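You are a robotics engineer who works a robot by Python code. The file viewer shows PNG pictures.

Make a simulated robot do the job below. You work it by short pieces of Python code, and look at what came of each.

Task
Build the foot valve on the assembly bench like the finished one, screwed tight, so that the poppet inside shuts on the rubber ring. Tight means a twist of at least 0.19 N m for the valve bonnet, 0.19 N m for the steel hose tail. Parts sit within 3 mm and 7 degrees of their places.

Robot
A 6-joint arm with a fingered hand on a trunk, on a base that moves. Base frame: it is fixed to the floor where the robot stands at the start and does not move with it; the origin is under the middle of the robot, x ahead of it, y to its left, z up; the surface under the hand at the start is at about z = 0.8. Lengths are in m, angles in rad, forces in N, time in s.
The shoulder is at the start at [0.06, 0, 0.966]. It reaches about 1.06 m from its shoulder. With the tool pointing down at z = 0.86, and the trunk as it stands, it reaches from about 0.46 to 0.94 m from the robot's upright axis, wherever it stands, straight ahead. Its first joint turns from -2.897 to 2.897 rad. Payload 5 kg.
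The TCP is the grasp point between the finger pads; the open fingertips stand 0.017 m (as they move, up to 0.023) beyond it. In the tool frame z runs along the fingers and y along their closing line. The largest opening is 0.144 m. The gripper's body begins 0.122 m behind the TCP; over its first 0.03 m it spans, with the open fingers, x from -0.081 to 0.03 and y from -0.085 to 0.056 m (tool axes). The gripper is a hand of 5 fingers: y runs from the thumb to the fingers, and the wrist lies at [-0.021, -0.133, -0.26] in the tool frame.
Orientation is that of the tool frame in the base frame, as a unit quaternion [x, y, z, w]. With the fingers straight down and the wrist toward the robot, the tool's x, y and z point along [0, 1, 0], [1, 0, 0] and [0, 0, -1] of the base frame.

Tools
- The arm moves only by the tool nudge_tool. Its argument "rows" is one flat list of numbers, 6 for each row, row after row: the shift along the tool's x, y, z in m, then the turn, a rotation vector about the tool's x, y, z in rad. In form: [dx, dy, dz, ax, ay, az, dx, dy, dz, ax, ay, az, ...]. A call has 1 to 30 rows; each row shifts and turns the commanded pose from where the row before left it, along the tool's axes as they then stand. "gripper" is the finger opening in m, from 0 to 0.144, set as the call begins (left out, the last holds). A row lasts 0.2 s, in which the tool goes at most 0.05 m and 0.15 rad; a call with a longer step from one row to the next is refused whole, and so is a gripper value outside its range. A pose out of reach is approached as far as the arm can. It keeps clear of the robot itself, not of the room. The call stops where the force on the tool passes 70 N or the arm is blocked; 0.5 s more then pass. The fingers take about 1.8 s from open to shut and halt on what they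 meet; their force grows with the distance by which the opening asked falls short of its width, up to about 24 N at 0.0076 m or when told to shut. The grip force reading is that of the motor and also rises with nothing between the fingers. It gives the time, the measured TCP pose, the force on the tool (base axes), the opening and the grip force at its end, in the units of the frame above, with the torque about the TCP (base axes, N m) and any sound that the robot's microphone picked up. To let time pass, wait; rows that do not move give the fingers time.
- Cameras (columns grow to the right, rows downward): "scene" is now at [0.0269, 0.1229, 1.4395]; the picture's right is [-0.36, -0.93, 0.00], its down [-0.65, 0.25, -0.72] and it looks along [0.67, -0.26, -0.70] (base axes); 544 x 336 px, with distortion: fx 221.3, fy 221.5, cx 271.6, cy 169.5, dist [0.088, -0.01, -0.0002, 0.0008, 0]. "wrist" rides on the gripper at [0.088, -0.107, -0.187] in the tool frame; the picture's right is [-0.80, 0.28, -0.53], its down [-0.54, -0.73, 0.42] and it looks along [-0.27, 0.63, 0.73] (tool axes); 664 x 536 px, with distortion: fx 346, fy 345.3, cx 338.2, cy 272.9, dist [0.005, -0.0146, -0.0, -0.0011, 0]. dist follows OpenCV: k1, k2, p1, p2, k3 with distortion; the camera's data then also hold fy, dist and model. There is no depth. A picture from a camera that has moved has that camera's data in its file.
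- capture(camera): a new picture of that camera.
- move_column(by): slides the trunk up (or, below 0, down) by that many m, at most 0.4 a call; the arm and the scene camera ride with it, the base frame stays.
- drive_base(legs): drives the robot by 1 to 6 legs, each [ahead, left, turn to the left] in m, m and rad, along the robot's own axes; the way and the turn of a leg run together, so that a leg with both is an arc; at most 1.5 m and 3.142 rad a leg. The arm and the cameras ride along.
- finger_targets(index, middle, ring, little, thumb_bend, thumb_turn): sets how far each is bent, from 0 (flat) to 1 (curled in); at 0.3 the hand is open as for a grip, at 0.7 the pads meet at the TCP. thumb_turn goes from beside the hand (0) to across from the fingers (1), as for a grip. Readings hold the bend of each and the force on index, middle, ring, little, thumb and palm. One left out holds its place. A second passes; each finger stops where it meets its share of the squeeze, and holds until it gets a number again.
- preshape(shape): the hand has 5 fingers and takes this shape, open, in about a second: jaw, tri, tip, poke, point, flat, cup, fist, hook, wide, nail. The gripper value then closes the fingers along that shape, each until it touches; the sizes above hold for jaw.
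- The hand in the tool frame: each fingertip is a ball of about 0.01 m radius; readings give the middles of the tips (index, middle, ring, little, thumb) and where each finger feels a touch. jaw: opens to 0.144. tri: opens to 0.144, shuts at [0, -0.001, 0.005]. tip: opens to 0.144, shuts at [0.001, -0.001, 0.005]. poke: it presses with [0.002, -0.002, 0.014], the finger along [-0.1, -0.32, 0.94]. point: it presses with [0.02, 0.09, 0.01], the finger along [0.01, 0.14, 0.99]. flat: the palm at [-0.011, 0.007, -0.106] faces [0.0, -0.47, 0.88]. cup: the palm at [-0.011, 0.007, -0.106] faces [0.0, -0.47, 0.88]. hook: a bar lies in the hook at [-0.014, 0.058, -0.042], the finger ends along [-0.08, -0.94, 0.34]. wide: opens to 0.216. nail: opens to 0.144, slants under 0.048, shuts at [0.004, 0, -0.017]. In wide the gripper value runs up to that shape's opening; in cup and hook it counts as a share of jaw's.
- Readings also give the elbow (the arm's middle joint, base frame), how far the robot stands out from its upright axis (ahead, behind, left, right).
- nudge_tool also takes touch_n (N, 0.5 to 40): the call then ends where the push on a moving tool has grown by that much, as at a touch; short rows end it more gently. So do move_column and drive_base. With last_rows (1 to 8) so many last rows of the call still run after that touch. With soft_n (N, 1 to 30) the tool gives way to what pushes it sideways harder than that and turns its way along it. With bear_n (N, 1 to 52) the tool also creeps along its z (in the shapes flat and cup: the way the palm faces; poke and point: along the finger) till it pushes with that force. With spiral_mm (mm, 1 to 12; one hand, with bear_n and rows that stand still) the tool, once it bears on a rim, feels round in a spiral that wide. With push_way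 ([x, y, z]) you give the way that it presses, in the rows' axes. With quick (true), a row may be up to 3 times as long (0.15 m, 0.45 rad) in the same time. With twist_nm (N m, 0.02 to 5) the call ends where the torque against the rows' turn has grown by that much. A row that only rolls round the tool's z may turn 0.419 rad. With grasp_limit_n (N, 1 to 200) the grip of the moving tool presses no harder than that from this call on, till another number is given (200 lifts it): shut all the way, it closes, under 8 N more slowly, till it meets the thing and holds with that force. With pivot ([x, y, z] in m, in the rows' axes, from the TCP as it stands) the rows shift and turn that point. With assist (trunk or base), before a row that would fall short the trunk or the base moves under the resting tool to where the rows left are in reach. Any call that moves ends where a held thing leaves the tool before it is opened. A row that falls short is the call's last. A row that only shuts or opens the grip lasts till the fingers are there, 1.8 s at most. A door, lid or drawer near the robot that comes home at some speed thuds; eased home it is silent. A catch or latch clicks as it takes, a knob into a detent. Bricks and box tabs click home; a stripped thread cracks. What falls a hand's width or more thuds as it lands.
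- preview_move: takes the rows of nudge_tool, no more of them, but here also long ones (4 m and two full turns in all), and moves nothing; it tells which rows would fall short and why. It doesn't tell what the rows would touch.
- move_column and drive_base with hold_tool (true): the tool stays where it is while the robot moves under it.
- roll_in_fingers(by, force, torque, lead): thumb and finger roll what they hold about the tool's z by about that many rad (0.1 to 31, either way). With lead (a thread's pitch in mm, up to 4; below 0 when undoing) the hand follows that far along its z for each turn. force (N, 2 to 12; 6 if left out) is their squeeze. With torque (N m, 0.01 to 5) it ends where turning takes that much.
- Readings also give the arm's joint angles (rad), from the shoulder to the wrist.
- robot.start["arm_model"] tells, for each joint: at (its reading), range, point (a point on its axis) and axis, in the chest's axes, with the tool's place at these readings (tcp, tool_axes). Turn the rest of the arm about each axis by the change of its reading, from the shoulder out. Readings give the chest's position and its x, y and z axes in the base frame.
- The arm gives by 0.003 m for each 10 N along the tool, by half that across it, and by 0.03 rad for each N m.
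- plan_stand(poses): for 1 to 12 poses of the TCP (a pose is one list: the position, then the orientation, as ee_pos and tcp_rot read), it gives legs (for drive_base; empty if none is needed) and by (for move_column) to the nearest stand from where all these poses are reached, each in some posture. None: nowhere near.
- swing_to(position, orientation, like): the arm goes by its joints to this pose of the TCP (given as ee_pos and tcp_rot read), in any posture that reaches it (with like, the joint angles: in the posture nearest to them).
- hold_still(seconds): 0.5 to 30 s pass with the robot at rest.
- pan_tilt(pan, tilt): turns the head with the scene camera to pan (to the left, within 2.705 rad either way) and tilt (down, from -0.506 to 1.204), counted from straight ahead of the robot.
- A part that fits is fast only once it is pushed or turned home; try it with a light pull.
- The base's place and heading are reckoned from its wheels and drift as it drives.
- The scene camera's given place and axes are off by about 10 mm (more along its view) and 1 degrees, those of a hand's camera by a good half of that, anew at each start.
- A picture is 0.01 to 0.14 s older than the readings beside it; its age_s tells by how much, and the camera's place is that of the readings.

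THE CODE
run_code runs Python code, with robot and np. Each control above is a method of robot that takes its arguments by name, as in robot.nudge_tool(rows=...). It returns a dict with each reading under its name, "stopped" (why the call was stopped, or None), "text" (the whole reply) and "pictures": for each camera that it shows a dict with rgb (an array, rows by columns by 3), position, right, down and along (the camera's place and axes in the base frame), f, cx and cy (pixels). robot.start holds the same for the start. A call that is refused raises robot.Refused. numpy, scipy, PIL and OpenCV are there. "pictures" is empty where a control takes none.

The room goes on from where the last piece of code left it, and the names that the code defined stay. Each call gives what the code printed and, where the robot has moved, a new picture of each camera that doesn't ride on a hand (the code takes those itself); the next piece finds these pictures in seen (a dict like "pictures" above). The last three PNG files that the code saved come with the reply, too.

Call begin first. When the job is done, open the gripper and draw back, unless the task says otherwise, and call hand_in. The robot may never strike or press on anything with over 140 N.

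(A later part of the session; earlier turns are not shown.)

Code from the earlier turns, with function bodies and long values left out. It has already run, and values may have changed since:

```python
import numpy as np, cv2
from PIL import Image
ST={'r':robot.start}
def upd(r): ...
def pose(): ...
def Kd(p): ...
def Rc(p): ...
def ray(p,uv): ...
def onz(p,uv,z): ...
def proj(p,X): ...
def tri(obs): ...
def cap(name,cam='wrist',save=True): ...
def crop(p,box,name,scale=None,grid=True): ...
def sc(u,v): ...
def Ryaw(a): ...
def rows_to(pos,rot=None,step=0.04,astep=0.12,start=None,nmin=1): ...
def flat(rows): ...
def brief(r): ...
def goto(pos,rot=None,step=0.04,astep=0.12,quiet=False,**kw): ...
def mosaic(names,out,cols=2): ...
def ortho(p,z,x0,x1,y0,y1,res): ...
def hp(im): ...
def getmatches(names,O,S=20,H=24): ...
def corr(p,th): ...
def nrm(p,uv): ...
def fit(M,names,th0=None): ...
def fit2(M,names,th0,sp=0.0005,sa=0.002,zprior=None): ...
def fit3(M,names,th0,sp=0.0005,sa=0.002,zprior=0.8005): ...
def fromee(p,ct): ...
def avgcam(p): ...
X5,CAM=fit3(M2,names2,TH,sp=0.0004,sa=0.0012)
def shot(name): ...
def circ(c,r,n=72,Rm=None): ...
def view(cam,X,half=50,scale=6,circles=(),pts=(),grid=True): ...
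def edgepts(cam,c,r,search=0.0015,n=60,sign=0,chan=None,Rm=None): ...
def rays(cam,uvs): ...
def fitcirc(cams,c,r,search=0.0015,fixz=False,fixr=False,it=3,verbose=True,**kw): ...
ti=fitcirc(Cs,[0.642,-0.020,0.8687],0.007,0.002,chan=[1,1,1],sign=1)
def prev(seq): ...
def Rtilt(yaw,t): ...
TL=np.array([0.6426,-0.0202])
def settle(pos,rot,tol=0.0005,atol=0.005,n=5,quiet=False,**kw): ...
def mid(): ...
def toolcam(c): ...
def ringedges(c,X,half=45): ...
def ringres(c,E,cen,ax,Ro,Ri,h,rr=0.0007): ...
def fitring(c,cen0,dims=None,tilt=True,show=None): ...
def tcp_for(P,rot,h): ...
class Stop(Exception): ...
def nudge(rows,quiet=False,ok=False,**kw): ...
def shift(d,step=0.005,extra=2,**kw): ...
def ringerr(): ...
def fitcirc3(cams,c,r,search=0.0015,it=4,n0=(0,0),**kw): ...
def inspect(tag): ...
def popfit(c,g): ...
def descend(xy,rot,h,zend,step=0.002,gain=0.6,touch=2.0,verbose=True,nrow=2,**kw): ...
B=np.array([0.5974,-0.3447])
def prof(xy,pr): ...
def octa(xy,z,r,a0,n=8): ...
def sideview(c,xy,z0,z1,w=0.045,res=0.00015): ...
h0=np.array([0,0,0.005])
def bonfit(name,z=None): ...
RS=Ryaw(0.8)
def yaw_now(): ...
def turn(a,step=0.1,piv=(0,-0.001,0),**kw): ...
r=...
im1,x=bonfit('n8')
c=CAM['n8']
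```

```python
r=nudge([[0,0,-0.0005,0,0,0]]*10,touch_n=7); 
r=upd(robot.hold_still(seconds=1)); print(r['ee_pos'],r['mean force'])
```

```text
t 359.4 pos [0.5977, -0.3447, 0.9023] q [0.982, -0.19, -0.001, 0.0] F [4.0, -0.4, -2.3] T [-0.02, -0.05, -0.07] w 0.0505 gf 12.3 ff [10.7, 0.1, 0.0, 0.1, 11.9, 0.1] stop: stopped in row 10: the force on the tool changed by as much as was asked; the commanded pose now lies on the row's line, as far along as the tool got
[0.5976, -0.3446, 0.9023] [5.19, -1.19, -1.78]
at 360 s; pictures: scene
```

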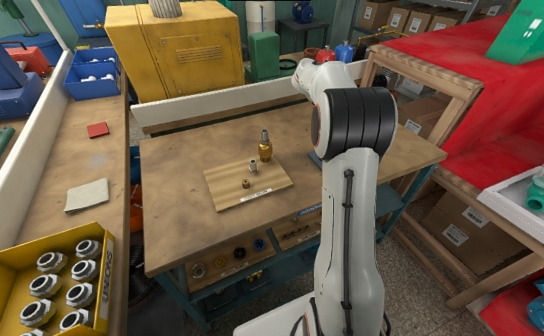

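```python
B2=np.array([0.5980,-0.3442])
def regrip(z,yaw0=0.8,opening=0.074,force=12,h=np.array([0.0002,-0.001,0])):
    nudge([[0]*6]*2,gripper=opening,quiet=True)
    rot=Ryaw(yaw0); y=yaw_now(); n=int(np.ceil(abs(yaw0-y)/0.14))
    p0,r0=pose(); rows=[]; st=(p0,r0)
    for k in range(1,n+1):
        rk=Ryaw(y+(yaw0-y)*k/n); pk=tcp_for([*B2,p0[2]+(z+0.002-p0[2])*k/n],rk,h)
        rows+=rows_to(pk,rk,step=0.04,astep=0.149,start=st); st=(pk,rk)
    r=nudge(rows,quiet=True)
    settle(tcp_for([*B2,z],rot,h),rot,tol=0.0009,atol=0.008,n=4,quiet=True)
    e=pose()[0]-tcp_for([*B2,z],rot,h)
    r=nudge([[0]*6]*4,gripper=0.0,grasp_limit_n=force,quiet=True)
    print('regrip err',np.round(e*1000,1),'F',r['contact_force'],'w',r['grip_width'],'ff',r['finger forces'],r.get('touch'))
def stroke(total=2.7,part=0.9,tw=0.13,bear=3):
    for i in range(int(round(total/part))):
        r=turn(part,bear_n=bear,twist_nm=tw)
        if r['stopped']: return True
    return False
regrip(0.902)
done=stroke()
im1,x=bonfit('n9'); print('bonnet top z if centred', pose()[0][2]); Image.fromarray(im1).save('m.png')
```

```text
regrip err [-0.9 -0.9  2.2] F [0.2, 0.5, 0.3] w 0.0481 ff [11.7, 0.0, 0.1, 0.1, 11.1, 0.0] [[0.0001, 0.0271, 0.0065], None, None, None, [0.0002, -0.0285, 0.0045]]
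t 375.0 pos [0.5978, -0.3447, 0.9026] q [0.743, 0.669, 0.001, -0.002] F [0.5, 0.2, 1.9] T [0.04, -0.05, 0.04] w 0.0484 gf 11.6 ff [12.3, 0.1, 0.0, 0.0, 11.5, 0.1] stop: None
   yaw -0.105 [[-0.0007, 0.0275, 0.0064], None, None, None, [-0.0002, -0.0277, 0.0045]] [0.719, 0.305, 0.0, 1.679, 0.368, 0.805, -1.185]
t 377.3 pos [0.5993, -0.3433, 0.9025] q [0.961, 0.277, 0.006, 0.001] F [2.2, 2.0, 2.1] T [0.07, 0.01, 0.07] w 0.0473 gf 12.2 ff [11.5, 0.1, 0.1, 0.1, 11.5, 0.0] stop: None
   yaw -1.01 [[-0.0002, 0.0264, 0.0054], None, None, None, [-0.0011, -0.0281, 0.0035]] [0.499, 0.234, 0.0, 1.775, -0.712, 0.707, 0.686]
t 379.5 pos [0.5983, -0.3452, 0.9016] q [0.986, -0.168, 0.003, 0.002] F [2.2, -0.1, 2.6] T [0.04, 0.03, 0.04] w 0.0473 gf 11.9 ff [11.5, 0.0, 0.0, 0.0, 12.5, 0.0] stop: None
   yaw -1.908 [[0.0004, 0.0265, 0.0062], None, None, None, [-0.0013, -0.0283, 0.0036]] [0.36, 0.48, 0.0, 1.429, -1.129, 1.529, 1.321]
[-0.0001 -0.0028 -0.0192  0.0136] med 0.29 47
bonnet top z if centred 0.9016
at 379 s; pictures: scene, m.png
```

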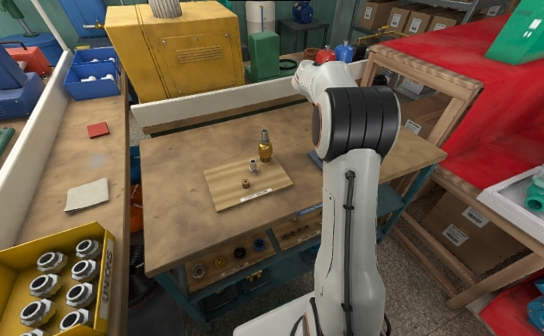

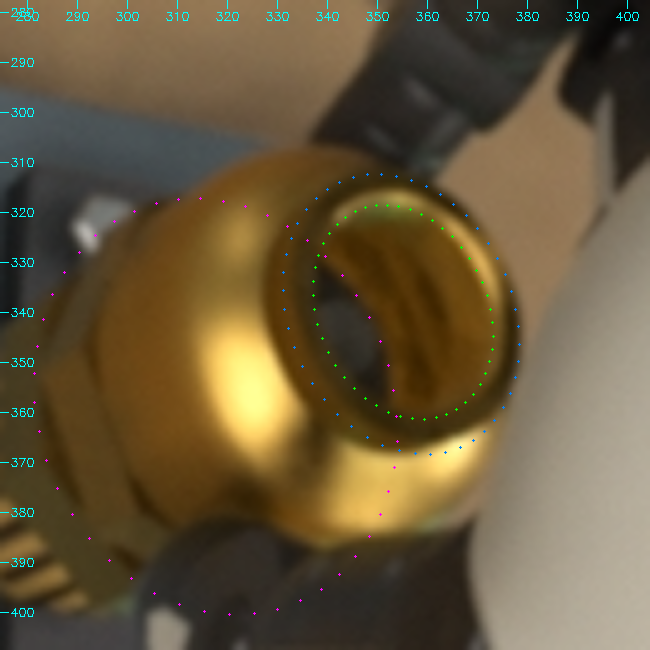

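```python
zz=0.9005
for k in range(3):
    regrip(zz); zz-=0.001
    done=stroke()
    if done: break
im1,x=bonfit('n10'); Image.fromarray(im1).save('m.png'); print(done)
```

```text
regrip err [1.8 0.2 0.6] F [-0.8, -0.1, 0.2] w 0.0472 ff [11.9, 0.0, 0.0, 0.1, 11.8, 0.1] [[0.0009, 0.0252, 0.006], None, None, None, [0.0001, -0.0281, 0.0044]]
t 394.0 pos [0.5992, -0.3442, 0.8997] q [0.744, 0.668, 0.0, -0.001] F [0.3, -1.1, 2.6] T [-0.05, -0.01, 0.03] w 0.0471 gf 12.6 ff [12.3, 0.0, 0.0, 0.0, 12.2, 0.1] stop: None
   yaw -0.108 [[-0.0009, 0.0243, 0.0063], None, None, None, [-0.0022, -0.0287, 0.0043]] [0.714, 0.309, 0.0, 1.679, 0.367, 0.798, -1.18]
t 396.2 pos [0.6002, -0.3459, 0.8989] q [0.96, 0.28, 0.003, -0.002] F [-1.1, -1.8, 3.3] T [-0.05, 0.0, 0.06] w 0.0468 gf 11.5 ff [12.5, 0.0, 0.0, 0.0, 12.3, 0.1] stop: None
   yaw -1.003 [[-0.0013, 0.026, 0.0056], None, None, None, [-0.0009, -0.0286, 0.004]] [0.501, 0.243, 0.0, 1.768, -0.702, 0.709, 0.672]
t 398.5 pos [0.5974, -0.3464, 0.8996] q [0.986, -0.167, -0.001, 0.001] F [-4.3, -0.5, 3.3] T [-0.06, 0.04, 0.05] w 0.0474 gf 12.3 ff [13.5, 0.0, 0.0, 0.0, 11.5, 0.1] stop: None
   yaw -1.906 [[-0.0012, 0.026, 0.0065], None, None, None, [-0.0009, -0.0293, 0.0046]] [0.361, 0.489, 0.0, 1.422, -1.127, 1.532, 1.314]
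regrip err [-0.9  0.2  1.4] F [-1.0, -1.8, -0.1] w 0.0503 ff [10.0, 0.1, 0.0, 0.0, 11.9, 0.0] [[0.0002, 0.027, 0.0049], None, None, None, [0.001, -0.0275, 0.0042]]
t 413.5 pos [0.5993, -0.3447, 0.9003] q [0.743, 0.67, 0.001, 0.002] F [-2.0, 1.9, 3.5] T [0.01, 0.02, 0.02] w 0.0507 gf 12.4 ff [10.7, 0.0, 0.0, 0.1, 12.4, 0.0] stop: None
   yaw -0.103 [[-0.0008, 0.0268, 0.0044], None, None, None, [0.0, -0.0273, 0.0045]] [0.717, 0.302, 0.0, 1.688, 0.382, 0.792, -1.196]
t 415.8 pos [0.5993, -0.3452, 0.9001] q [0.959, 0.283, 0.003, 0.002] F [1.4, 2.5, 1.7] T [0.04, 0.02, 0.05] w 0.0506 gf 11.9 ff [10.6, 0.0, 0.0, 0.1, 12.1, 0.1] stop: None
   yaw -0.997 [[0.0002, 0.0276, 0.005], None, None, None, [0.0015, -0.0265, 0.0038]] [0.499, 0.234, 0.0, 1.782, -0.712, 0.696, 0.684]
t 418.0 pos [0.5984, -0.3457, 0.8988] q [0.987, -0.163, 0.003, 0.005] F [2.8, 0.6, 4.2] T [0.01, 0.0, -0.01] w 0.0508 gf 12.0 ff [11.5, 0.1, 0.0, 0.0, 12.5, 0.0] stop: None
   yaw -1.898 [[-0.0003, 0.0272, 0.0048], None, None, None, [0.0001, -0.0283, 0.0036]] [0.36, 0.476, 0.0, 1.443, -1.127, 1.51, 1.328]
regrip err [0.6 0.6 0.1] F [-1.8, -0.9, 0.2] w 0.0506 ff [9.9, 0.0, 0.1, 0.0, 11.6, 0.0] [[-0.0019, 0.0264, 0.0052], None, None, None, [0.0005, -0.0293, 0.0045]]
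t 432.8 pos [0.5991, -0.3442, 0.8976] q [0.742, 0.671, 0.002, -0.001] F [0.5, -0.6, 2.5] T [0.01, -0.07, 0.06] w 0.051 gf 11.8 ff [12.0, 0.0, 0.0, 0.0, 11.2, 0.0] stop: None
   yaw -0.1 [[-0.0011, 0.027, 0.0051], None, None, None, [0.0012, -0.0275, 0.0038]] [0.717, 0.311, 0.0, 1.682, 0.379, 0.796, -1.194]
t 435.0 pos [0.5987, -0.3446, 0.8975] q [0.96, 0.28, 0.004, -0.001] F [-0.7, -2.0, 4.5] T [0.0, 0.02, 0.06] w 0.05 gf 12.0 ff [12.2, 0.0, 0.1, 0.0, 10.8, 0.0] stop: None
   yaw -1.003 [[-0.0015, 0.0267, 0.0054], None, None, None, [0.0016, -0.0277, 0.0046]] [0.501, 0.241, 0.0, 1.778, -0.707, 0.698, 0.684]
t 437.3 pos [0.5984, -0.3442, 0.8975] q [0.987, -0.163, 0.004, 0.001] F [-2.1, -0.4, 2.0] T [-0.03, -0.02, 0.04] w 0.0509 gf 11.9 ff [11.7, 0.0, 0.1, 0.1, 11.0, 0.1] stop: None
   yaw -1.898 [[-0.0009, 0.0265, 0.0052], None, None, None, [0.0013, -0.0278, 0.0034]] [0.361, 0.478, 0.0, 1.443, -1.121, 1.504, 1.332]
[-0.002  -0.0005 -0.0192  0.0136] med 0.18 49
False
at 437 s; pictures: scene, m.png
```

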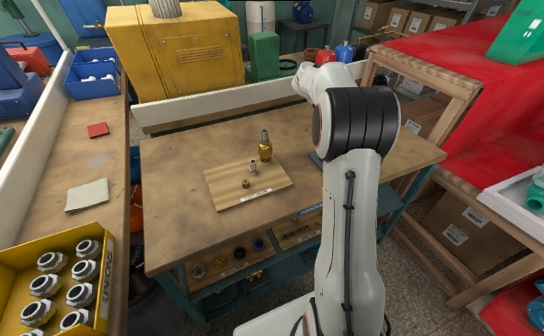

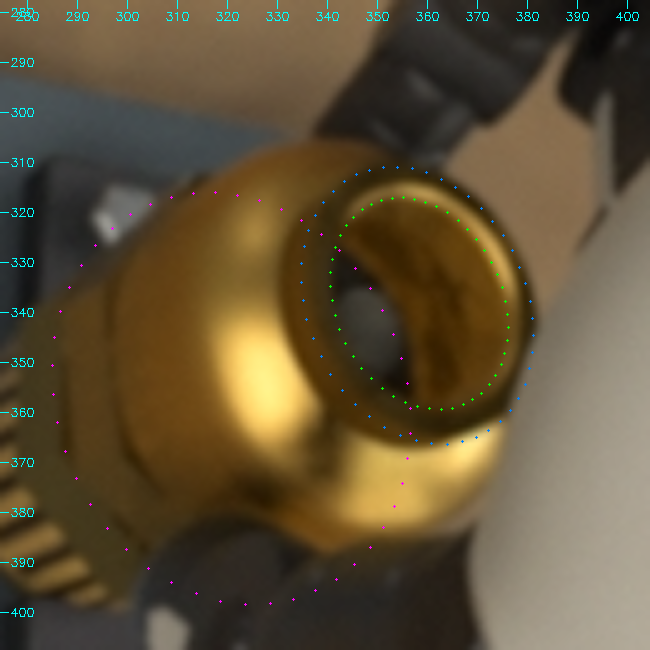

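```python
B2=np.array([0.5978,-0.3445])
zz=0.8985
for k in range(4):
    regrip(zz); zz-=0.0008
    done=stroke()
    if done: break
im1,x=bonfit('n11'); Image.fromarray(im1).save('m.png'); print(done)
```

```text
regrip err [0.9 0.2 1.1] F [-0.6, -1.3, 0.2] w 0.05 ff [10.3, 0.1, 0.0, 0.0, 10.6, 0.0] [[0.0001, 0.0268, 0.0066], None, None, None, [0.0008, -0.0284, 0.0041]]
t 451.0 pos [0.6002, -0.3452, 0.8997] q [0.742, 0.671, -0.001, 0.0] F [-1.0, -2.5, 3.2] T [0.0, -0.01, 0.04] w 0.0506 gf 12.0 ff [11.2, 0.0, 0.0, 0.0, 11.5, 0.0] stop: None
   yaw -0.1 [[-0.0003, 0.0266, 0.0049], None, None, None, [0.0018, -0.0292, 0.0034]] [0.717, 0.311, 0.0, 1.679, 0.37, 0.799, -1.194]
t 453.2 pos [0.5992, -0.3455, 0.8981] q [0.959, 0.284, 0.002, 0.003] F [-2.2, -2.7, 4.2] T [0.01, 0.01, 0.06] w 0.0511 gf 11.9 ff [12.1, 0.0, 0.0, 0.1, 11.0, 0.1] stop: None
   yaw -0.995 [[-0.0011, 0.0265, 0.0046], None, None, None, [0.0012, -0.0293, 0.0045]] [0.501, 0.237, 0.0, 1.78, -0.71, 0.693, 0.679]
t 455.5 pos [0.5974, -0.3442, 0.898] q [0.987, -0.161, 0.002, 0.001] F [-2.7, -0.2, 1.9] T [0.0, -0.01, 0.05] w 0.0511 gf 12.5 ff [11.4, 0.0, 0.0, 0.0, 11.4, 0.2] stop: None
   yaw -1.894 [[-0.0004, 0.027, 0.0055], None, None, None, [0.0016, -0.0291, 0.0046]] [0.361, 0.478, 0.0, 1.442, -1.122, 1.508, 1.323]
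regrip err [0.2 1.5 0. ] F [-1.8, 1.6, 0.5] w 0.0494 ff [11.8, 0.0, 0.1, 0.0, 11.5, 0.0] [[-0.0015, 0.0274, 0.0061], None, None, None, [-0.0007, -0.0284, 0.004]]
t 469.1 pos [0.5994, -0.3433, 0.8966] q [0.742, 0.671, -0.003, -0.002] F [2.5, 0.8, 3.8] T [0.03, -0.06, 0.02] w 0.0494 gf 12.0 ff [13.0, 0.0, 0.0, 0.0, 11.1, 0.0] stop: None
   yaw -0.1 [[-0.0015, 0.0267, 0.0054], None, None, None, [-0.0022, -0.0292, 0.0037]] [0.714, 0.311, 0.0, 1.681, 0.367, 0.799, -1.187]
t 471.7 pos [0.5991, -0.3446, 0.8969] q [0.959, 0.284, -0.001, 0.003] F [4.7, 0.7, 1.6] T [0.03, -0.05, 0.04] w 0.0494 gf 12.2 ff [13.1, 0.0, 0.0, 0.0, 11.1, 0.0] stop: None
   yaw -0.995 [[-0.0003, 0.0271, 0.0064], None, None, None, [-0.0011, -0.0278, 0.0044]] [0.496, 0.241, 0.0, 1.778, -0.723, 0.7, 0.689]
t 474.1 pos [0.5979, -0.3455, 0.8975] q [0.994, -0.105, 0.004, 0.003] F [-0.1, 0.6, 1.4] T [0.01, -0.02, 0.21] w 0.0484 gf 12.3 ff [11.2, 0.0, 0.1, 0.1, 10.5, 0.1] stop: stopped in row 9: the torque grew by the amount asked; the commanded pose is now the measured one
   yaw -1.781 [[0.0005, 0.0259, 0.0062], None, None, None, [-0.0037, -0.0279, 0.0037]] [0.367, 0.436, 0.0, 1.506, -1.1, 1.393, 1.292]
[-0.0009 -0.002  -0.0192  0.0136] med 0.24 56
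True
at 474 s; pictures: scene, m.png
```

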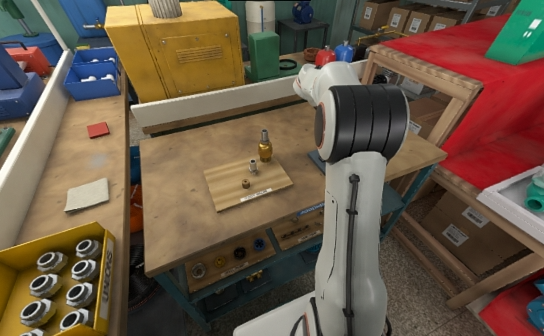

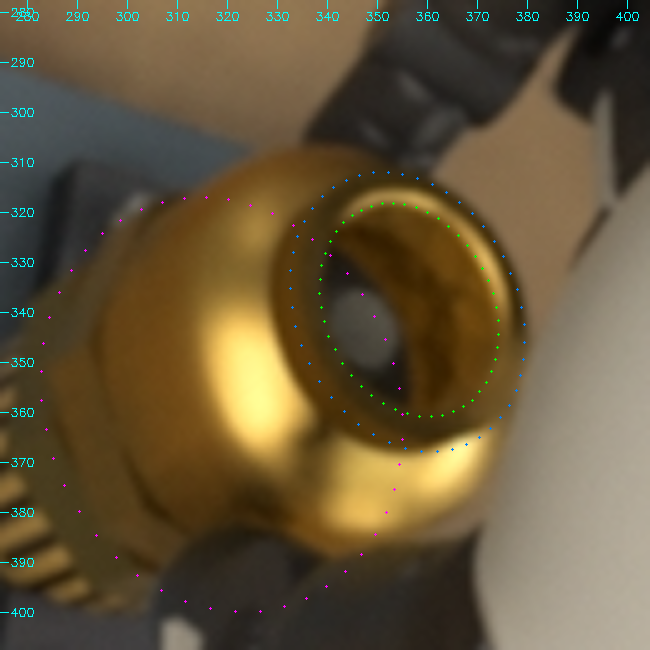

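```python
def tighten(target,step=0.02,nmax=25,piv=(0,-0.001,0),**kw):
    hist=[]
    for i in range(nmax):
        r=nudge([[0,0,0,0,0,step],[0]*6],pivot=list(piv),quiet=True,**kw)
        hist.append(r['wrist_torque'][2])
        t=np.array(r['fingertips'])
        print(i,'yaw',round(yaw_now(),3),'T',r['wrist_torque'],'F',r['contact_force'],'ff',r['finger forces'][0],r['finger forces'][4],'tipx',t[0,0],t[4,0])
        if len(hist)>1 and np.mean(hist[-2:])>=target: break
    return hist
r=nudge([[0]*6]*4,gripper=0.0,grasp_limit_n=20)
h=tighten(0.35,nmax=14)
im1,x=bonfit('n12'); Image.fromarray(im1).save('m.png')
```

```text
t 474.9 pos [0.598, -0.3453, 0.8974] q [0.995, -0.104, 0.002, 0.001] F [-0.1, -1.4, 0.4] T [0.05, 0.0, 0.29] w 0.0472 gf 19.7 ff [19.7, 0.1, 0.0, 0.0, 18.7, 0.1] stop: None
0 yaw -1.793 T [-0.01, -0.03, 0.32] F [-0.8, -1.3, 0.3] ff 19.6 18.8 tipx -0.0004 -0.0026
1 yaw -1.811 T [0.02, -0.04, 0.3] F [-1.3, 0.1, -0.1] ff 19.6 18.6 tipx -0.0004 -0.0026
2 yaw -1.832 T [0.01, -0.02, 0.33] F [-0.8, -0.3, -0.3] ff 19.9 18.9 tipx -0.0004 -0.0005
3 yaw -1.852 T [0.01, -0.03, 0.3] F [-0.7, -0.6, -0.2] ff 20.1 18.9 tipx -0.0004 -0.0005
4 yaw -1.87 T [-0.01, -0.02, 0.32] F [-2.0, 0.0, -0.4] ff 19.8 18.8 tipx -0.0004 -0.0005
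5 yaw -1.898 T [0.0, -0.04, 0.35] F [-3.6, -0.5, -0.4] ff 19.2 18.6 tipx -0.0004 -0.0006
6 yaw -1.91 T [0.0, -0.02, 0.38] F [-3.6, -0.2, 0.4] ff 19.2 18.5 tipx -0.0004 -0.0006
[-0.0003 -0.002  -0.0192  0.0136] med 0.28 55
at 479 s; pictures: scene, m.png
```

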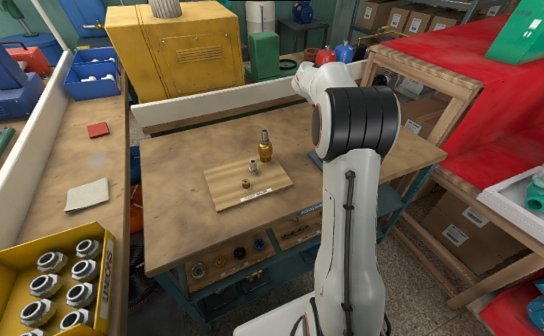

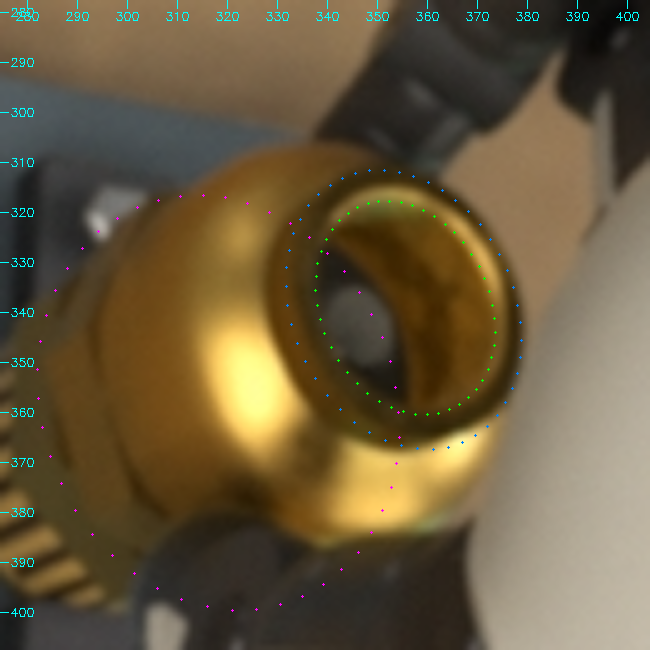

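```python
r=upd(robot.hold_still(seconds=0.5)); print(r['wrist_torque'])
nudge([[0]*6]*3,gripper=0.076)
shift([0,0,0.02],step=0.005,extra=0); shift([0,0,0.06],step=0.015)
goto([0.59,-0.36,0.98],Ryaw(-1.4)); nudge([[0]*6]*2,quiet=True); shot('x2')
goto([0.66,-0.40,0.98],Ryaw(0.0)); nudge([[0]*6]*2,quiet=True); shot('x1')
goto([0.50,-0.43,0.98],Rtilt(-0.2,0.4)); goto([0.49,-0.43,0.88],Rtilt(-0.2,0.4)); nudge([[0]*6]*2,quiet=True); shot('x3')
goto([0.50,-0.43,0.99],Rtilt(-0.2,0.4))
XB=[CAM[n] for n in ['x1','x2','x3']]
bt,Ct=fitcirc3(XB,[*B,0.916],0.0136,0.002,chan=[1,1,0],sign=1)
mosaic([view(XB[0],[*B,0.91],60,5,[Ct]),view(XB[1],[*B,0.91],60,5,[Ct]),sideview(XB[2],B,0.84,0.93)[:600,:600]],'m',cols=3)
```

```text
[0.05, 0.02, 0.37]
t 480.9 pos [0.5982, -0.345, 0.8963] q [0.985, -0.175, 0.006, 0.002] F [0.5, -0.4, -0.4] T [0.01, 0.02, 0.01] w 0.0758 gf 0.0 ff [0.0, 0.0, 0.1, 0.1, 0.1, 0.0] stop: None
t 482.3 pos [0.5984, -0.3459, 0.9163] q [0.985, -0.175, 0.006, 0.002] F [-0.2, 0.1, -0.3] T [-0.01, 0.02, -0.03] w 0.0758 gf 0.0 ff [0.0, 0.0, 0.1, 0.1, 0.0, 0.0] stop: None
t 483.7 pos [0.6001, -0.3445, 0.9765] q [0.985, -0.175, 0.006, 0.002] F [0.6, 0.1, -0.5] T [0.03, -0.02, -0.02] w 0.0758 gf 0.0 ff [0.0, 0.0, 0.1, 0.1, 0.1, 0.1] stop: None
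t 485.1 pos [0.5874, -0.3609, 0.9827] q [0.996, 0.086, -0.003, 0.001] F [-0.3, 0.2, 0.7] T [0.0, -0.02, -0.02] w 0.0758 gf 0.1 ff [0.0, 0.0, 0.0, 0.0, 0.0, 0.0] stop: None
t 488.5 pos [0.6618, -0.4003, 0.9773] q [0.706, 0.709, -0.001, -0.002] F [-0.5, 0.3, 0.3] T [-0.04, 0.0, 0.02] w 0.0758 gf 0.1 ff [0.0, 0.0, 0.0, 0.0, 0.0, 0.1] stop: None
t 491.1 pos [0.5021, -0.4279, 0.9809] q [0.759, 0.619, 0.126, 0.156] F [1.1, -0.3, -0.2] T [0.0, 0.04, -0.03] w 0.0761 gf 0.1 ff [0.1, 0.1, 0.0, 0.0, 0.0, 0.1] stop: None
t 492.2 pos [0.4898, -0.4306, 0.878] q [0.76, 0.62, 0.125, 0.153] F [0.3, 0.1, 0.5] T [-0.03, 0.03, 0.0] w 0.0761 gf 0.1 ff [0.1, 0.0, 0.0, 0.0, 0.1, 0.0] stop: None
t 493.7 pos [0.4954, -0.4337, 0.9915] q [0.757, 0.622, 0.126, 0.156] F [-0.5, 0.0, 0.9] T [0.03, 0.0, -0.02] w 0.0761 gf 0.2 ff [0.0, 0.1, 0.0, 0.0, 0.0, 0.1] stop: None
[ 0.5972 -0.3439  0.9174  0.0132  0.0226 -0.0309] med 0.29 177
at 494 s; pictures: scene, m.png
```

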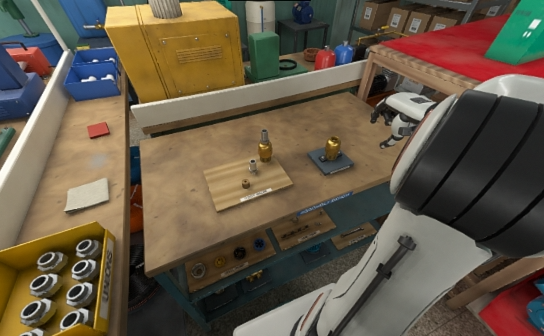

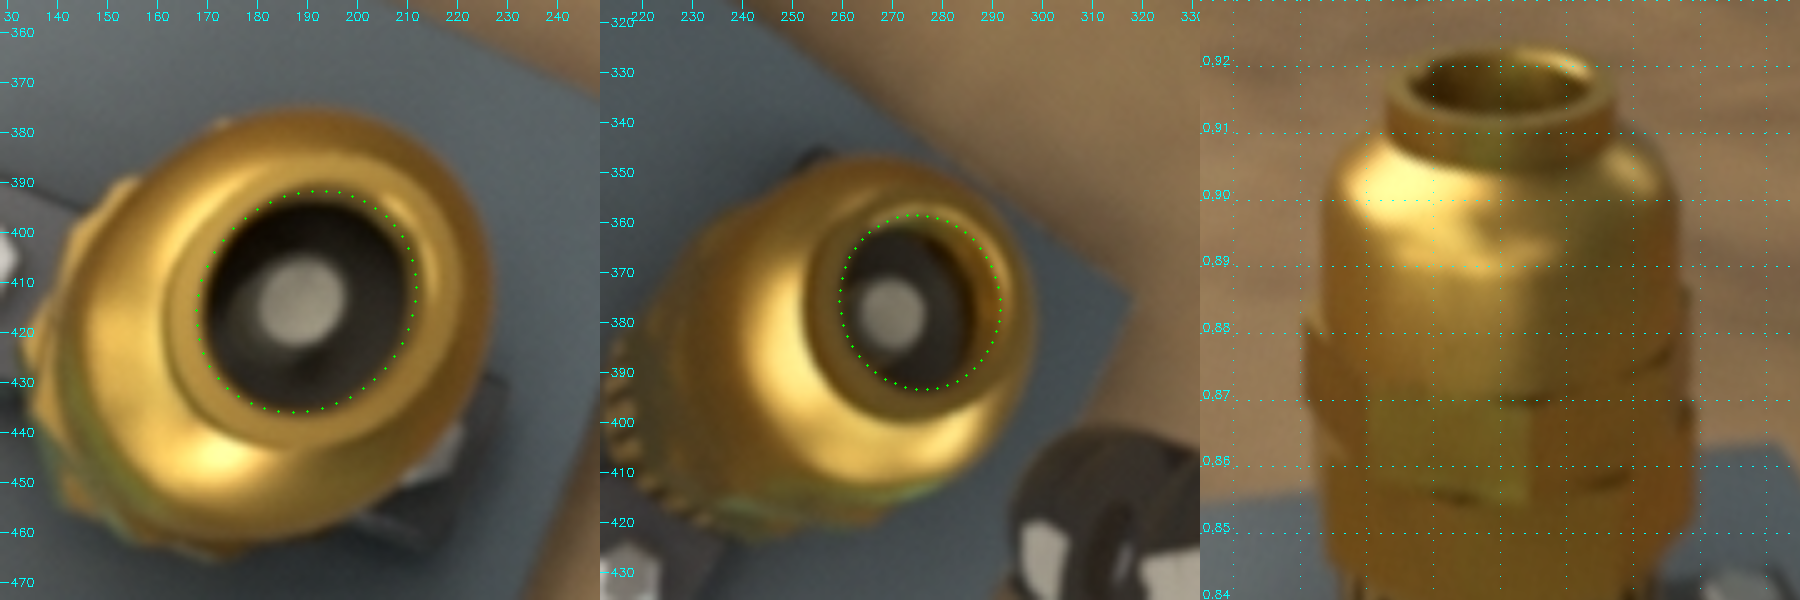

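```python
RT=Ryaw(-1.9)
prev([([0.57,-0.2,1.03],Ryaw(-0.7)),([0.62,0.0,1.03],RT),([*TL,1.0],RT),([*TL,0.92],RT),([*TL,0.855],RT)])
```

```text
every row is in reach
fingertips at the last pose, as now bent (base frame): [[0.629, -0.062, 0.85], [0.634, -0.008, 0.923], [0.615, 0.004, 0.935], [0.599, 0.01, 0.945], [0.661, 0.031, 0.853]]
at 494 s; pictures: scene
```

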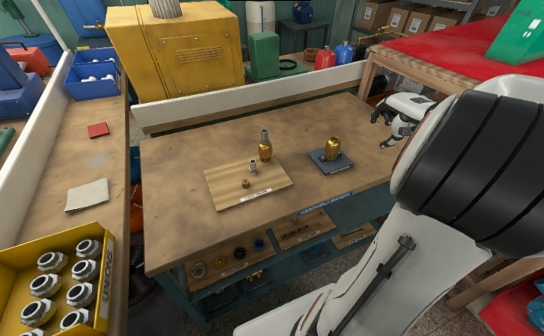

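```python
goto([0.57,-0.2,1.03],Ryaw(-0.7),gripper=0.046); goto([0.62,0.0,1.03],RT); goto([*TL,1.0],RT)
descend(TL,RT,h0,0.91,step=0.015,touch=4,verbose=False); nudge([[0]*6]*2)
c=shot('h0'); Image.fromarray(c['rgb']).save('w.png')
x=fitcirc([c],ti[:3],ti[3],0.002,fixz=True,fixr=True,chan=[1,1,1],sign=1)
print(ST['r']['joint angles'],ST['r']['fingertips'])
```

```text
t 496.3 pos [0.5717, -0.1972, 1.0303] q [0.907, 0.42, 0.0, -0.002] F [-0.3, -0.6, 0.0] T [0.0, -0.02, -0.04] w 0.0441 gf 0.0 ff [0.0, 0.0, 0.0, 0.1, 0.0, 0.0] stop: None
t 499.4 pos [0.6181, 0.0005, 1.0305] q [0.987, -0.162, 0.001, 0.0] F [0.3, 0.0, -0.3] T [0.04, 0.01, -0.02] w 0.0439 gf 0.0 ff [0.0, 0.1, 0.1, 0.1, 0.1, 0.1] stop: None
t 500.2 pos [0.6444, -0.0218, 0.9988] q [0.987, -0.163, -0.002, -0.001] F [-0.4, -0.7, 0.1] T [0.03, -0.02, 0.0] w 0.0439 gf 0.1 ff [0.0, 0.1, 0.0, 0.0, 0.0, 0.1] stop: None
t 506.9 pos [0.6409, -0.0195, 0.9102] q [0.986, -0.165, 0.0, 0.002] F [0.6, 0.1, 0.6] T [0.02, -0.03, -0.03] w 0.0439 gf 0.1 ff [0.1, 0.0, 0.1, 0.0, 0.0, 0.0] stop: None
[ 0.6415 -0.0187  0.8693  0.0091] med 0.12 62
[-0.185, 0.52, 0.0, 1.349, -1.204, 1.981, 1.508] [[-0.0001, 0.0332, 0.0055], [-0.0122, -0.0058, -0.0665], [-0.0353, -0.0099, -0.0779], [-0.051, -0.0118, -0.0879], [-0.0005, -0.0342, 0.0037]]
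at 507 s; pictures: scene, w.png
```

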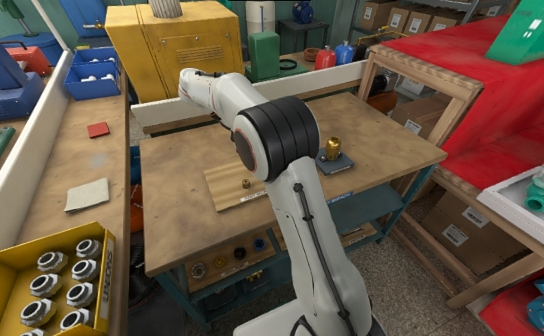

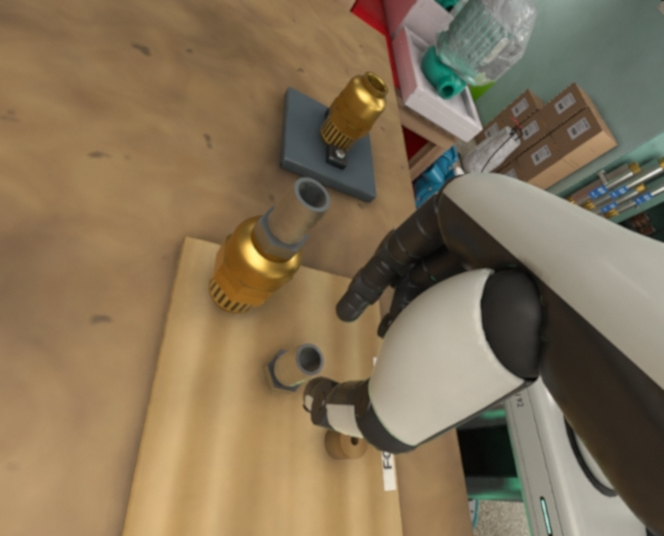

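```python
TL=np.array([0.6420,-0.0194])
descend(TL,RT,h0,0.875,step=0.008,touch=3,verbose=False)
descend(TL,RT,h0,0.858,step=0.004,touch=2.5)
zt=pose()[0][2]-0.8693
def tailfit(name,z=None):
    c=shot(name); tc=toolcam(c); z=zt if z is None else z
    x=fitcirc([tc],[0,0,z],0.0091,0.002,fixz=True,fixr=True,chan=[1,1,1],sign=1)
    return view(tc,[0,0,0.01],55,6,[x,[*x[:3],0.012],[*x[:2],z+0.0393,0.018],[*x[:2],z+0.0575,0.013]]),x
im1,x=tailfit('h1'); Image.fromarray(im1).save('m.png'); Image.fromarray(CAM['h1']['rgb']).save('w.png')
```

```text
z 0.8707 e [ 0.8 -1.4] tilt [ 0.004 -0.003] F [0.2, 0.6, 0.2] ff 0.0 0.0
 z 0.8657 e [-0.3  1.1] tilt [0.    0.002] F [0.8, -0.1, 0.1] ff 0.0 0.0
 z 0.8625 e [-0.6  0.1] tilt [0.    0.002] F [-0.9, 0.1, 0.2] ff 0.0 0.0
 z 0.8585 e [ 0.1 -0.8] tilt [0.    0.002] F [-0.3, 0.1, -0.7] ff 0.1 0.1
 z 0.8578 e [-0.1  0.1] tilt [0.    0.002] F [-0.1, -0.1, -0.1] ff 0.0 0.0
[ 0.0003  0.0008 -0.0115  0.0091] med 0.33 60
at 516 s; pictures: scene, m.png, w.png
```

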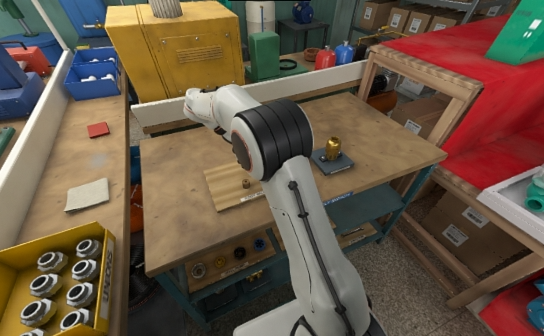

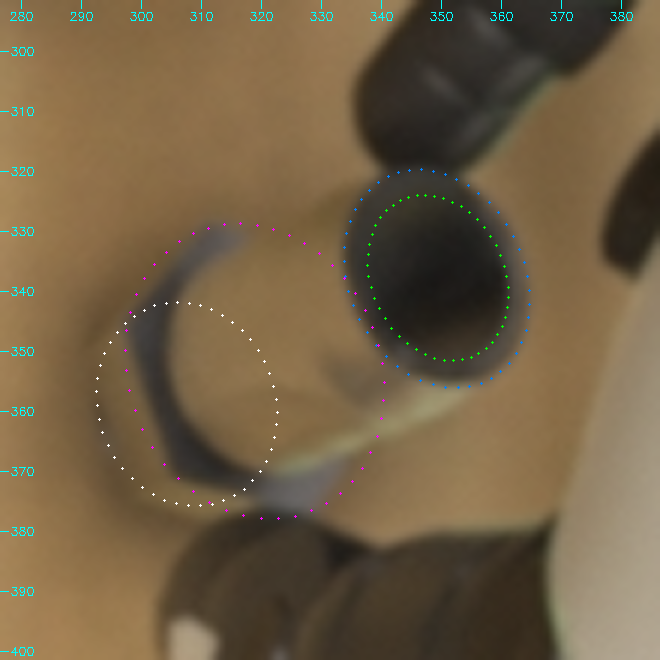

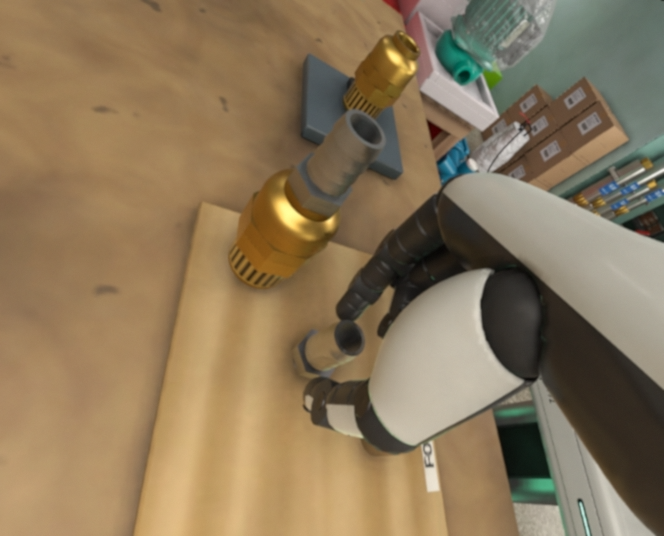

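```python
nudge([[0.0002,0.0014,0,0,0,0]]+[[0]*6]*2)
r=nudge([[0]*6]*6,gripper=0.0,grasp_limit_n=5); print(r.get('touch'),r['fingertips'])
r=nudge([[0]*6]*3,gripper=0.0,grasp_limit_n=11); print(r.get('touch'),r['fingertips'])
zt=pose()[0][2]-0.8693
im1,x=tailfit('h2')
r=nudge([[0,0,-0.002,0,0,0]]*4+[[0]*6]*3); print(r.get('touch'),r['fingertips'])
im2,x=tailfit('h3')
r=upd(robot.hold_still(seconds=5)); brief(r); print(r.get('touch'),r.get('mean force'))
im3,x=tailfit('h4')
mosaic([im1,im2,im3],'m')
```

```text
t 516.8 pos [0.6404, -0.0205, 0.8562] q [0.987, -0.163, 0.001, 0.0] F [0.4, -0.1, 0.2] T [-0.03, -0.02, 0.0] w 0.0439 gf 0.1 ff [0.0, 0.0, 0.1, 0.0, 0.0, 0.0] stop: None
t 519.1 pos [0.6404, -0.0204, 0.8561] q [0.987, -0.163, 0.001, 0.0] F [-0.7, 0.9, -1.1] T [0.0, -0.02, -0.02] w 0.0188 gf 5.2 ff [5.6, 0.1, 0.0, 0.0, 6.0, 0.1] stop: None
[[-0.0001, 0.0122, 0.0062], None, None, None, [0.0008, -0.0136, 0.0051]] [[0.0014, 0.0201, 0.0055], [-0.0119, -0.0041, -0.0797], [-0.0359, -0.0081, -0.0894], [-0.0522, -0.008, -0.0983], [-0.0006, -0.0221, 0.0035]]
t 519.8 pos [0.6404, -0.0204, 0.8563] q [0.987, -0.162, 0.001, 0.0] F [0.1, 0.3, 0.0] T [0.0, 0.01, 0.03] w 0.017 gf 10.8 ff [11.4, 0.0, 0.0, 0.0, 11.6, 0.1] stop: None
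[[-0.0006, 0.0129, 0.0063], None, None, None, [0.0008, -0.0135, 0.0056]] [[0.0014, 0.0201, 0.0055], [-0.0119, -0.0023, -0.0827], [-0.0346, -0.0077, -0.0922], [-0.053, -0.0088, -0.0997], [0.0002, -0.0199, 0.0055]]
[ 0.0008 -0.0015 -0.013   0.0091] med 0.5 61
t 521.3 pos [0.6425, -0.0216, 0.8663] q [0.987, -0.163, 0.001, 0.0] F [0.4, 0.4, -1.6] T [0.03, 0.0, 0.0] w 0.0182 gf 10.8 ff [11.4, 0.1, 0.0, 0.0, 11.4, 0.0] stop: None
[[-0.0002, 0.0134, 0.0053], None, None, None, [0.0008, -0.0128, 0.0052]] [[0.0014, 0.0201, 0.0055], [-0.0119, -0.0023, -0.0827], [-0.0346, -0.0077, -0.0922], [-0.053, -0.0088, -0.0997], [0.0002, -0.023, 0.0048]]
[ 0.0009 -0.0015 -0.013   0.0091] med 0.23 57
t 526.3 pos [0.6426, -0.0216, 0.8663] q [0.987, -0.163, 0.001, 0.0] F [-0.4, 0.1, -0.6] T [0.0, 0.02, 0.01] w 0.0182 gf 11.4 ff [11.4, 0.0, 0.0, 0.1, 11.4, 0.0] stop: None
[[0.0006, 0.0129, 0.0061], None, None, None, [0.0015, -0.0126, 0.0052]] [0.01, -0.19, -1.37]
[ 0.0009 -0.0016 -0.013   0.0091] med 0.25 57
at 526 s; pictures: scene, m.png
```

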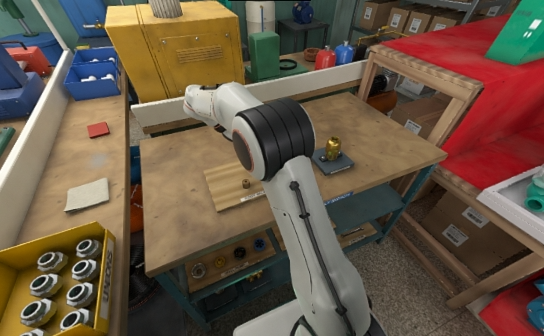

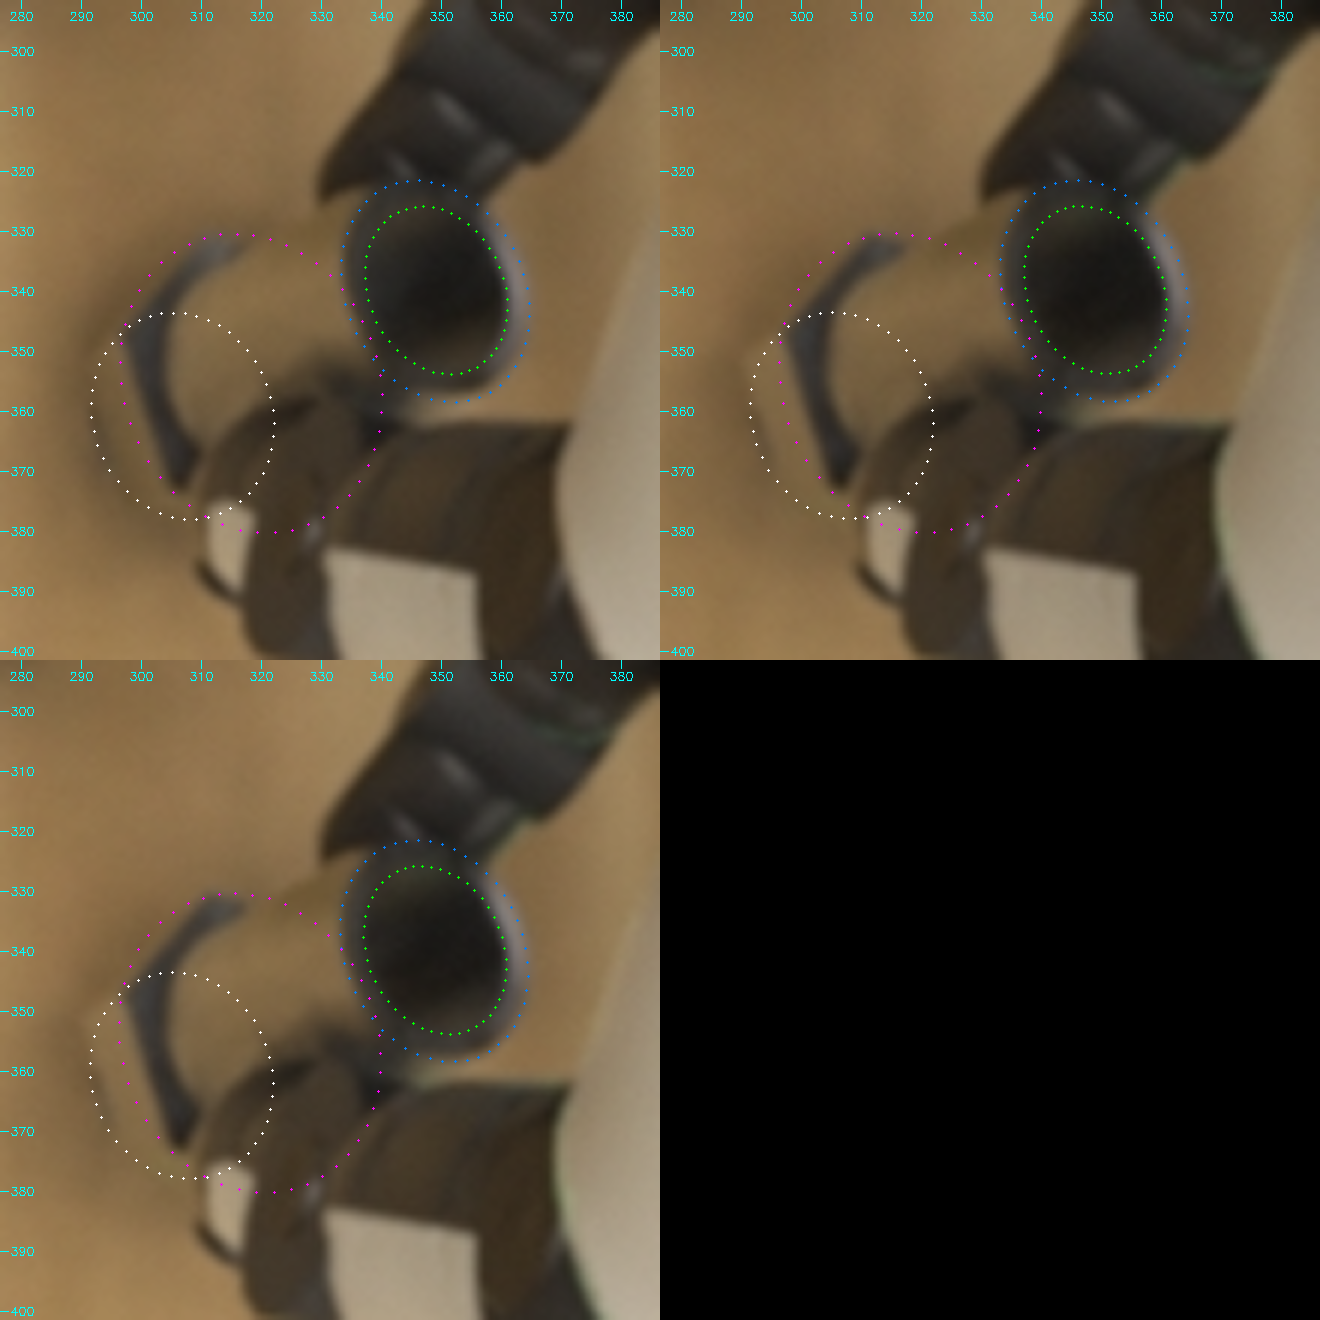

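```python
goto([0.635,-0.015,0.93],RT,step=0.012)
goto([0.615,-0.005,1.03],RT,step=0.015)
goto([0.575,-0.17,1.03],Ryaw(-0.9),step=0.02,astep=0.1)
goto([*B,1.01],Ryaw(-0.2),step=0.02,astep=0.1)
goto([*B,1.0],RS,astep=0.1); nudge([[0]*6]*2); print(ST['r'].get('touch'))
im1,x=tailfit('h5'); c=CAM['h5']
fitcirc([c],[*B,0.917],0.0136,0.002,fixz=True,fixr=True,chan=[1,1,0],sign=1)
mosaic([im1,view(c,[*B,0.92],55,6,[[*B,0.917,0.0136],[*B,0.917,0.0178]])],'m')
```

```text
t 528.0 pos [0.6352, -0.0144, 0.9299] q [0.986, -0.167, 0.002, 0.0] F [-1.1, 0.4, -1.5] T [-0.02, -0.03, 0.0] w 0.0182 gf 11.0 ff [11.3, 0.1, 0.0, 0.1, 11.4, 0.1] stop: None
t 529.8 pos [0.6145, -0.0034, 1.0297] q [0.986, -0.164, 0.0, 0.0] F [-0.4, -0.3, -1.9] T [-0.04, 0.03, -0.01] w 0.0182 gf 10.7 ff [11.5, 0.0, 0.0, 0.1, 11.4, 0.0] stop: None
t 533.1 pos [0.5761, -0.1717, 1.0269] q [0.944, 0.33, -0.002, 0.001] F [-0.3, 0.8, -0.9] T [-0.01, 0.05, 0.0] w 0.0182 gf 11.2 ff [11.2, 0.0, 0.0, 0.0, 11.3, 0.0] stop: None
t 535.4 pos [0.5963, -0.3452, 1.0094] q [0.772, 0.636, 0.001, -0.002] F [0.2, -0.5, -1.3] T [0.01, -0.01, 0.0] w 0.0182 gf 10.7 ff [11.4, 0.0, 0.0, 0.0, 11.3, 0.0] stop: None
t 538.6 pos [0.5975, -0.3448, 1.003] q [0.377, 0.926, 0.001, 0.002] F [0.6, -0.8, -1.6] T [0.01, -0.03, 0.0] w 0.0182 gf 10.7 ff [11.3, 0.1, 0.1, 0.0, 11.3, 0.0] stop: None
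t 539.1 pos [0.5967, -0.3449, 1.0031] q [0.377, 0.926, 0.001, 0.002] F [-0.2, 0.1, -0.9] T [0.05, 0.0, 0.0] w 0.0182 gf 11.1 ff [11.3, 0.0, 0.0, 0.0, 11.3, 0.0] stop: None
[[0.0001, 0.0128, 0.0057], None, None, None, [0.0011, -0.013, 0.0054]]
[-0.0011 -0.0032 -0.013   0.0091] med 0.44 56
[ 0.5983 -0.3447  0.917   0.0136] med 0.12 48
at 539 s; pictures: scene, m.png
```

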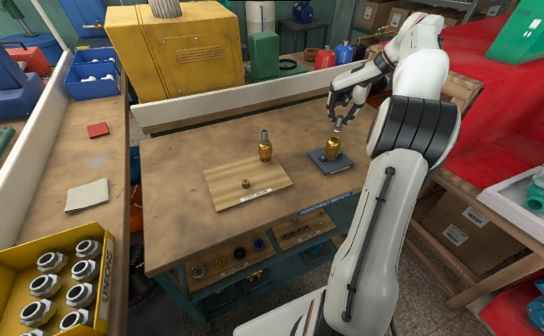

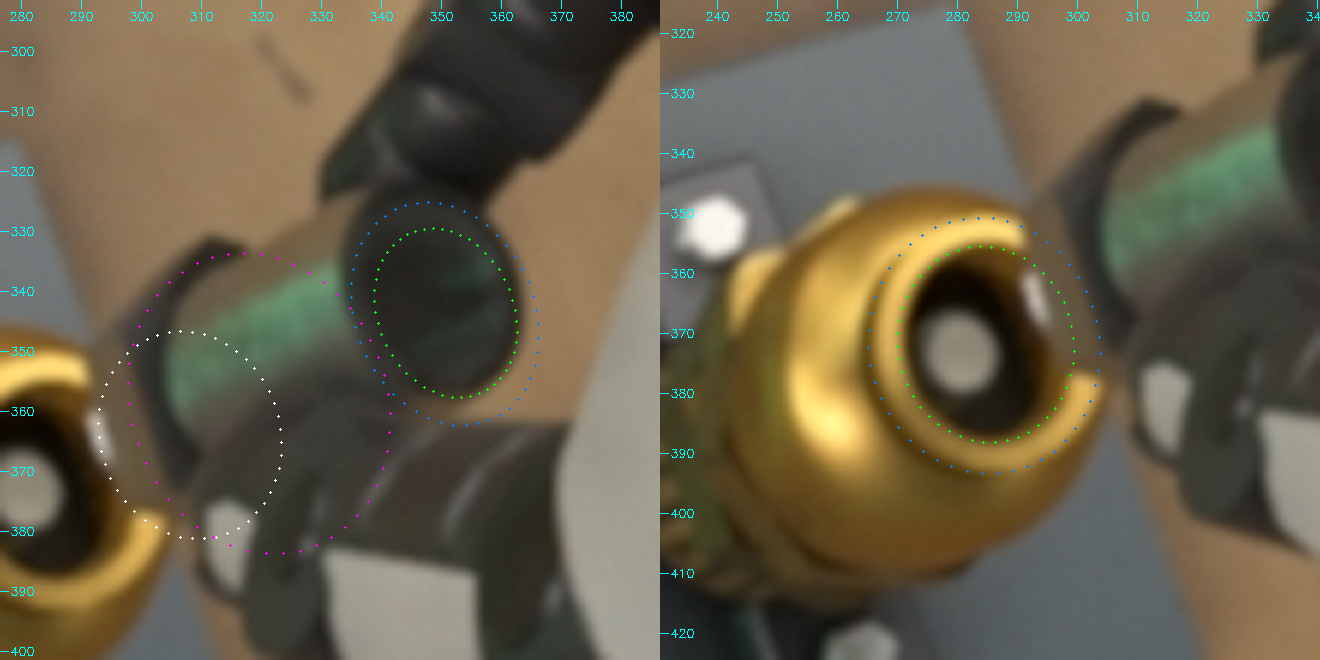

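```python
ht=np.array([0.0005,-0.0008,0.0445]); B3=np.array([0.5978,-0.3444])
descend(B3,RS,ht,0.975,step=0.006,touch=3,verbose=False)
descend(B3,RS,ht,0.965,step=0.0025,touch=2.5,gain=0.45)
descend(B3,RS,ht,0.952,step=0.0013,touch=2.5,gain=0.45)
c=shot('h6')
mosaic([view(toolcam(c),[0,0,0.02],55,6,[[0.0009,-0.0016,-0.013,0.012],[0.0009,-0.0016,0.0263,0.018]]),view(c,[*B,0.925],55,6,[[*B3,0.917,0.0178]])],'m')
```

```text
z 0.9723 e [-0.1  0. ] tilt [ 0.004 -0.002] F [0.9, -0.2, -1.6] ff 11.3 11.3
 z 0.97 e [-0.7 -0.8] tilt [-0.003 -0.003] F [-0.4, -0.3, -1.7] ff 11.3 11.3
 z 0.9668 e [0.1 0.8] tilt [-0.003 -0.003] F [0.1, 0.6, -1.7] ff 11.5 11.5
 z 0.9641 e [-0.4  0.4] tilt [-0.004 -0.   ] F [0.8, 0.4, -0.9] ff 11.6 11.5
 z 0.9631 e [ 2.2 -1.6] tilt [0.007 0.001] F [0.2, -0.6, -0.9] ff 11.5 11.5
 z 0.963 e [ 0.2 -0.6] tilt [ 0.006 -0.   ] F [-0.6, 0.0, -2.0] ff 11.2 11.7
 z 0.9614 e [0.4 1. ] tilt [-0.001  0.003] F [-0.2, 0.1, -1.4] ff 10.8 11.0
t 549.3 pos [0.5988, -0.3443, 0.9622] q [0.376, 0.926, 0.001, 0.002] F [-1.4, -2.1, -1.9] T [0.05, -0.04, -0.02] w 0.0177 gf 11.3 ff [9.7, 0.0, 0.1, 0.1, 11.8, 0.0] stop: stopped in row 2: the force on the tool changed by as much as was asked; the commanded pose now lies on the row's line, as far along as the tool got
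 z 0.9622 e [ 0.3 -0.1] tilt [-0.     0.004] F [-1.4, -2.1, -1.9] ff 9.7 11.8
at 549 s; pictures: scene, m.png
```

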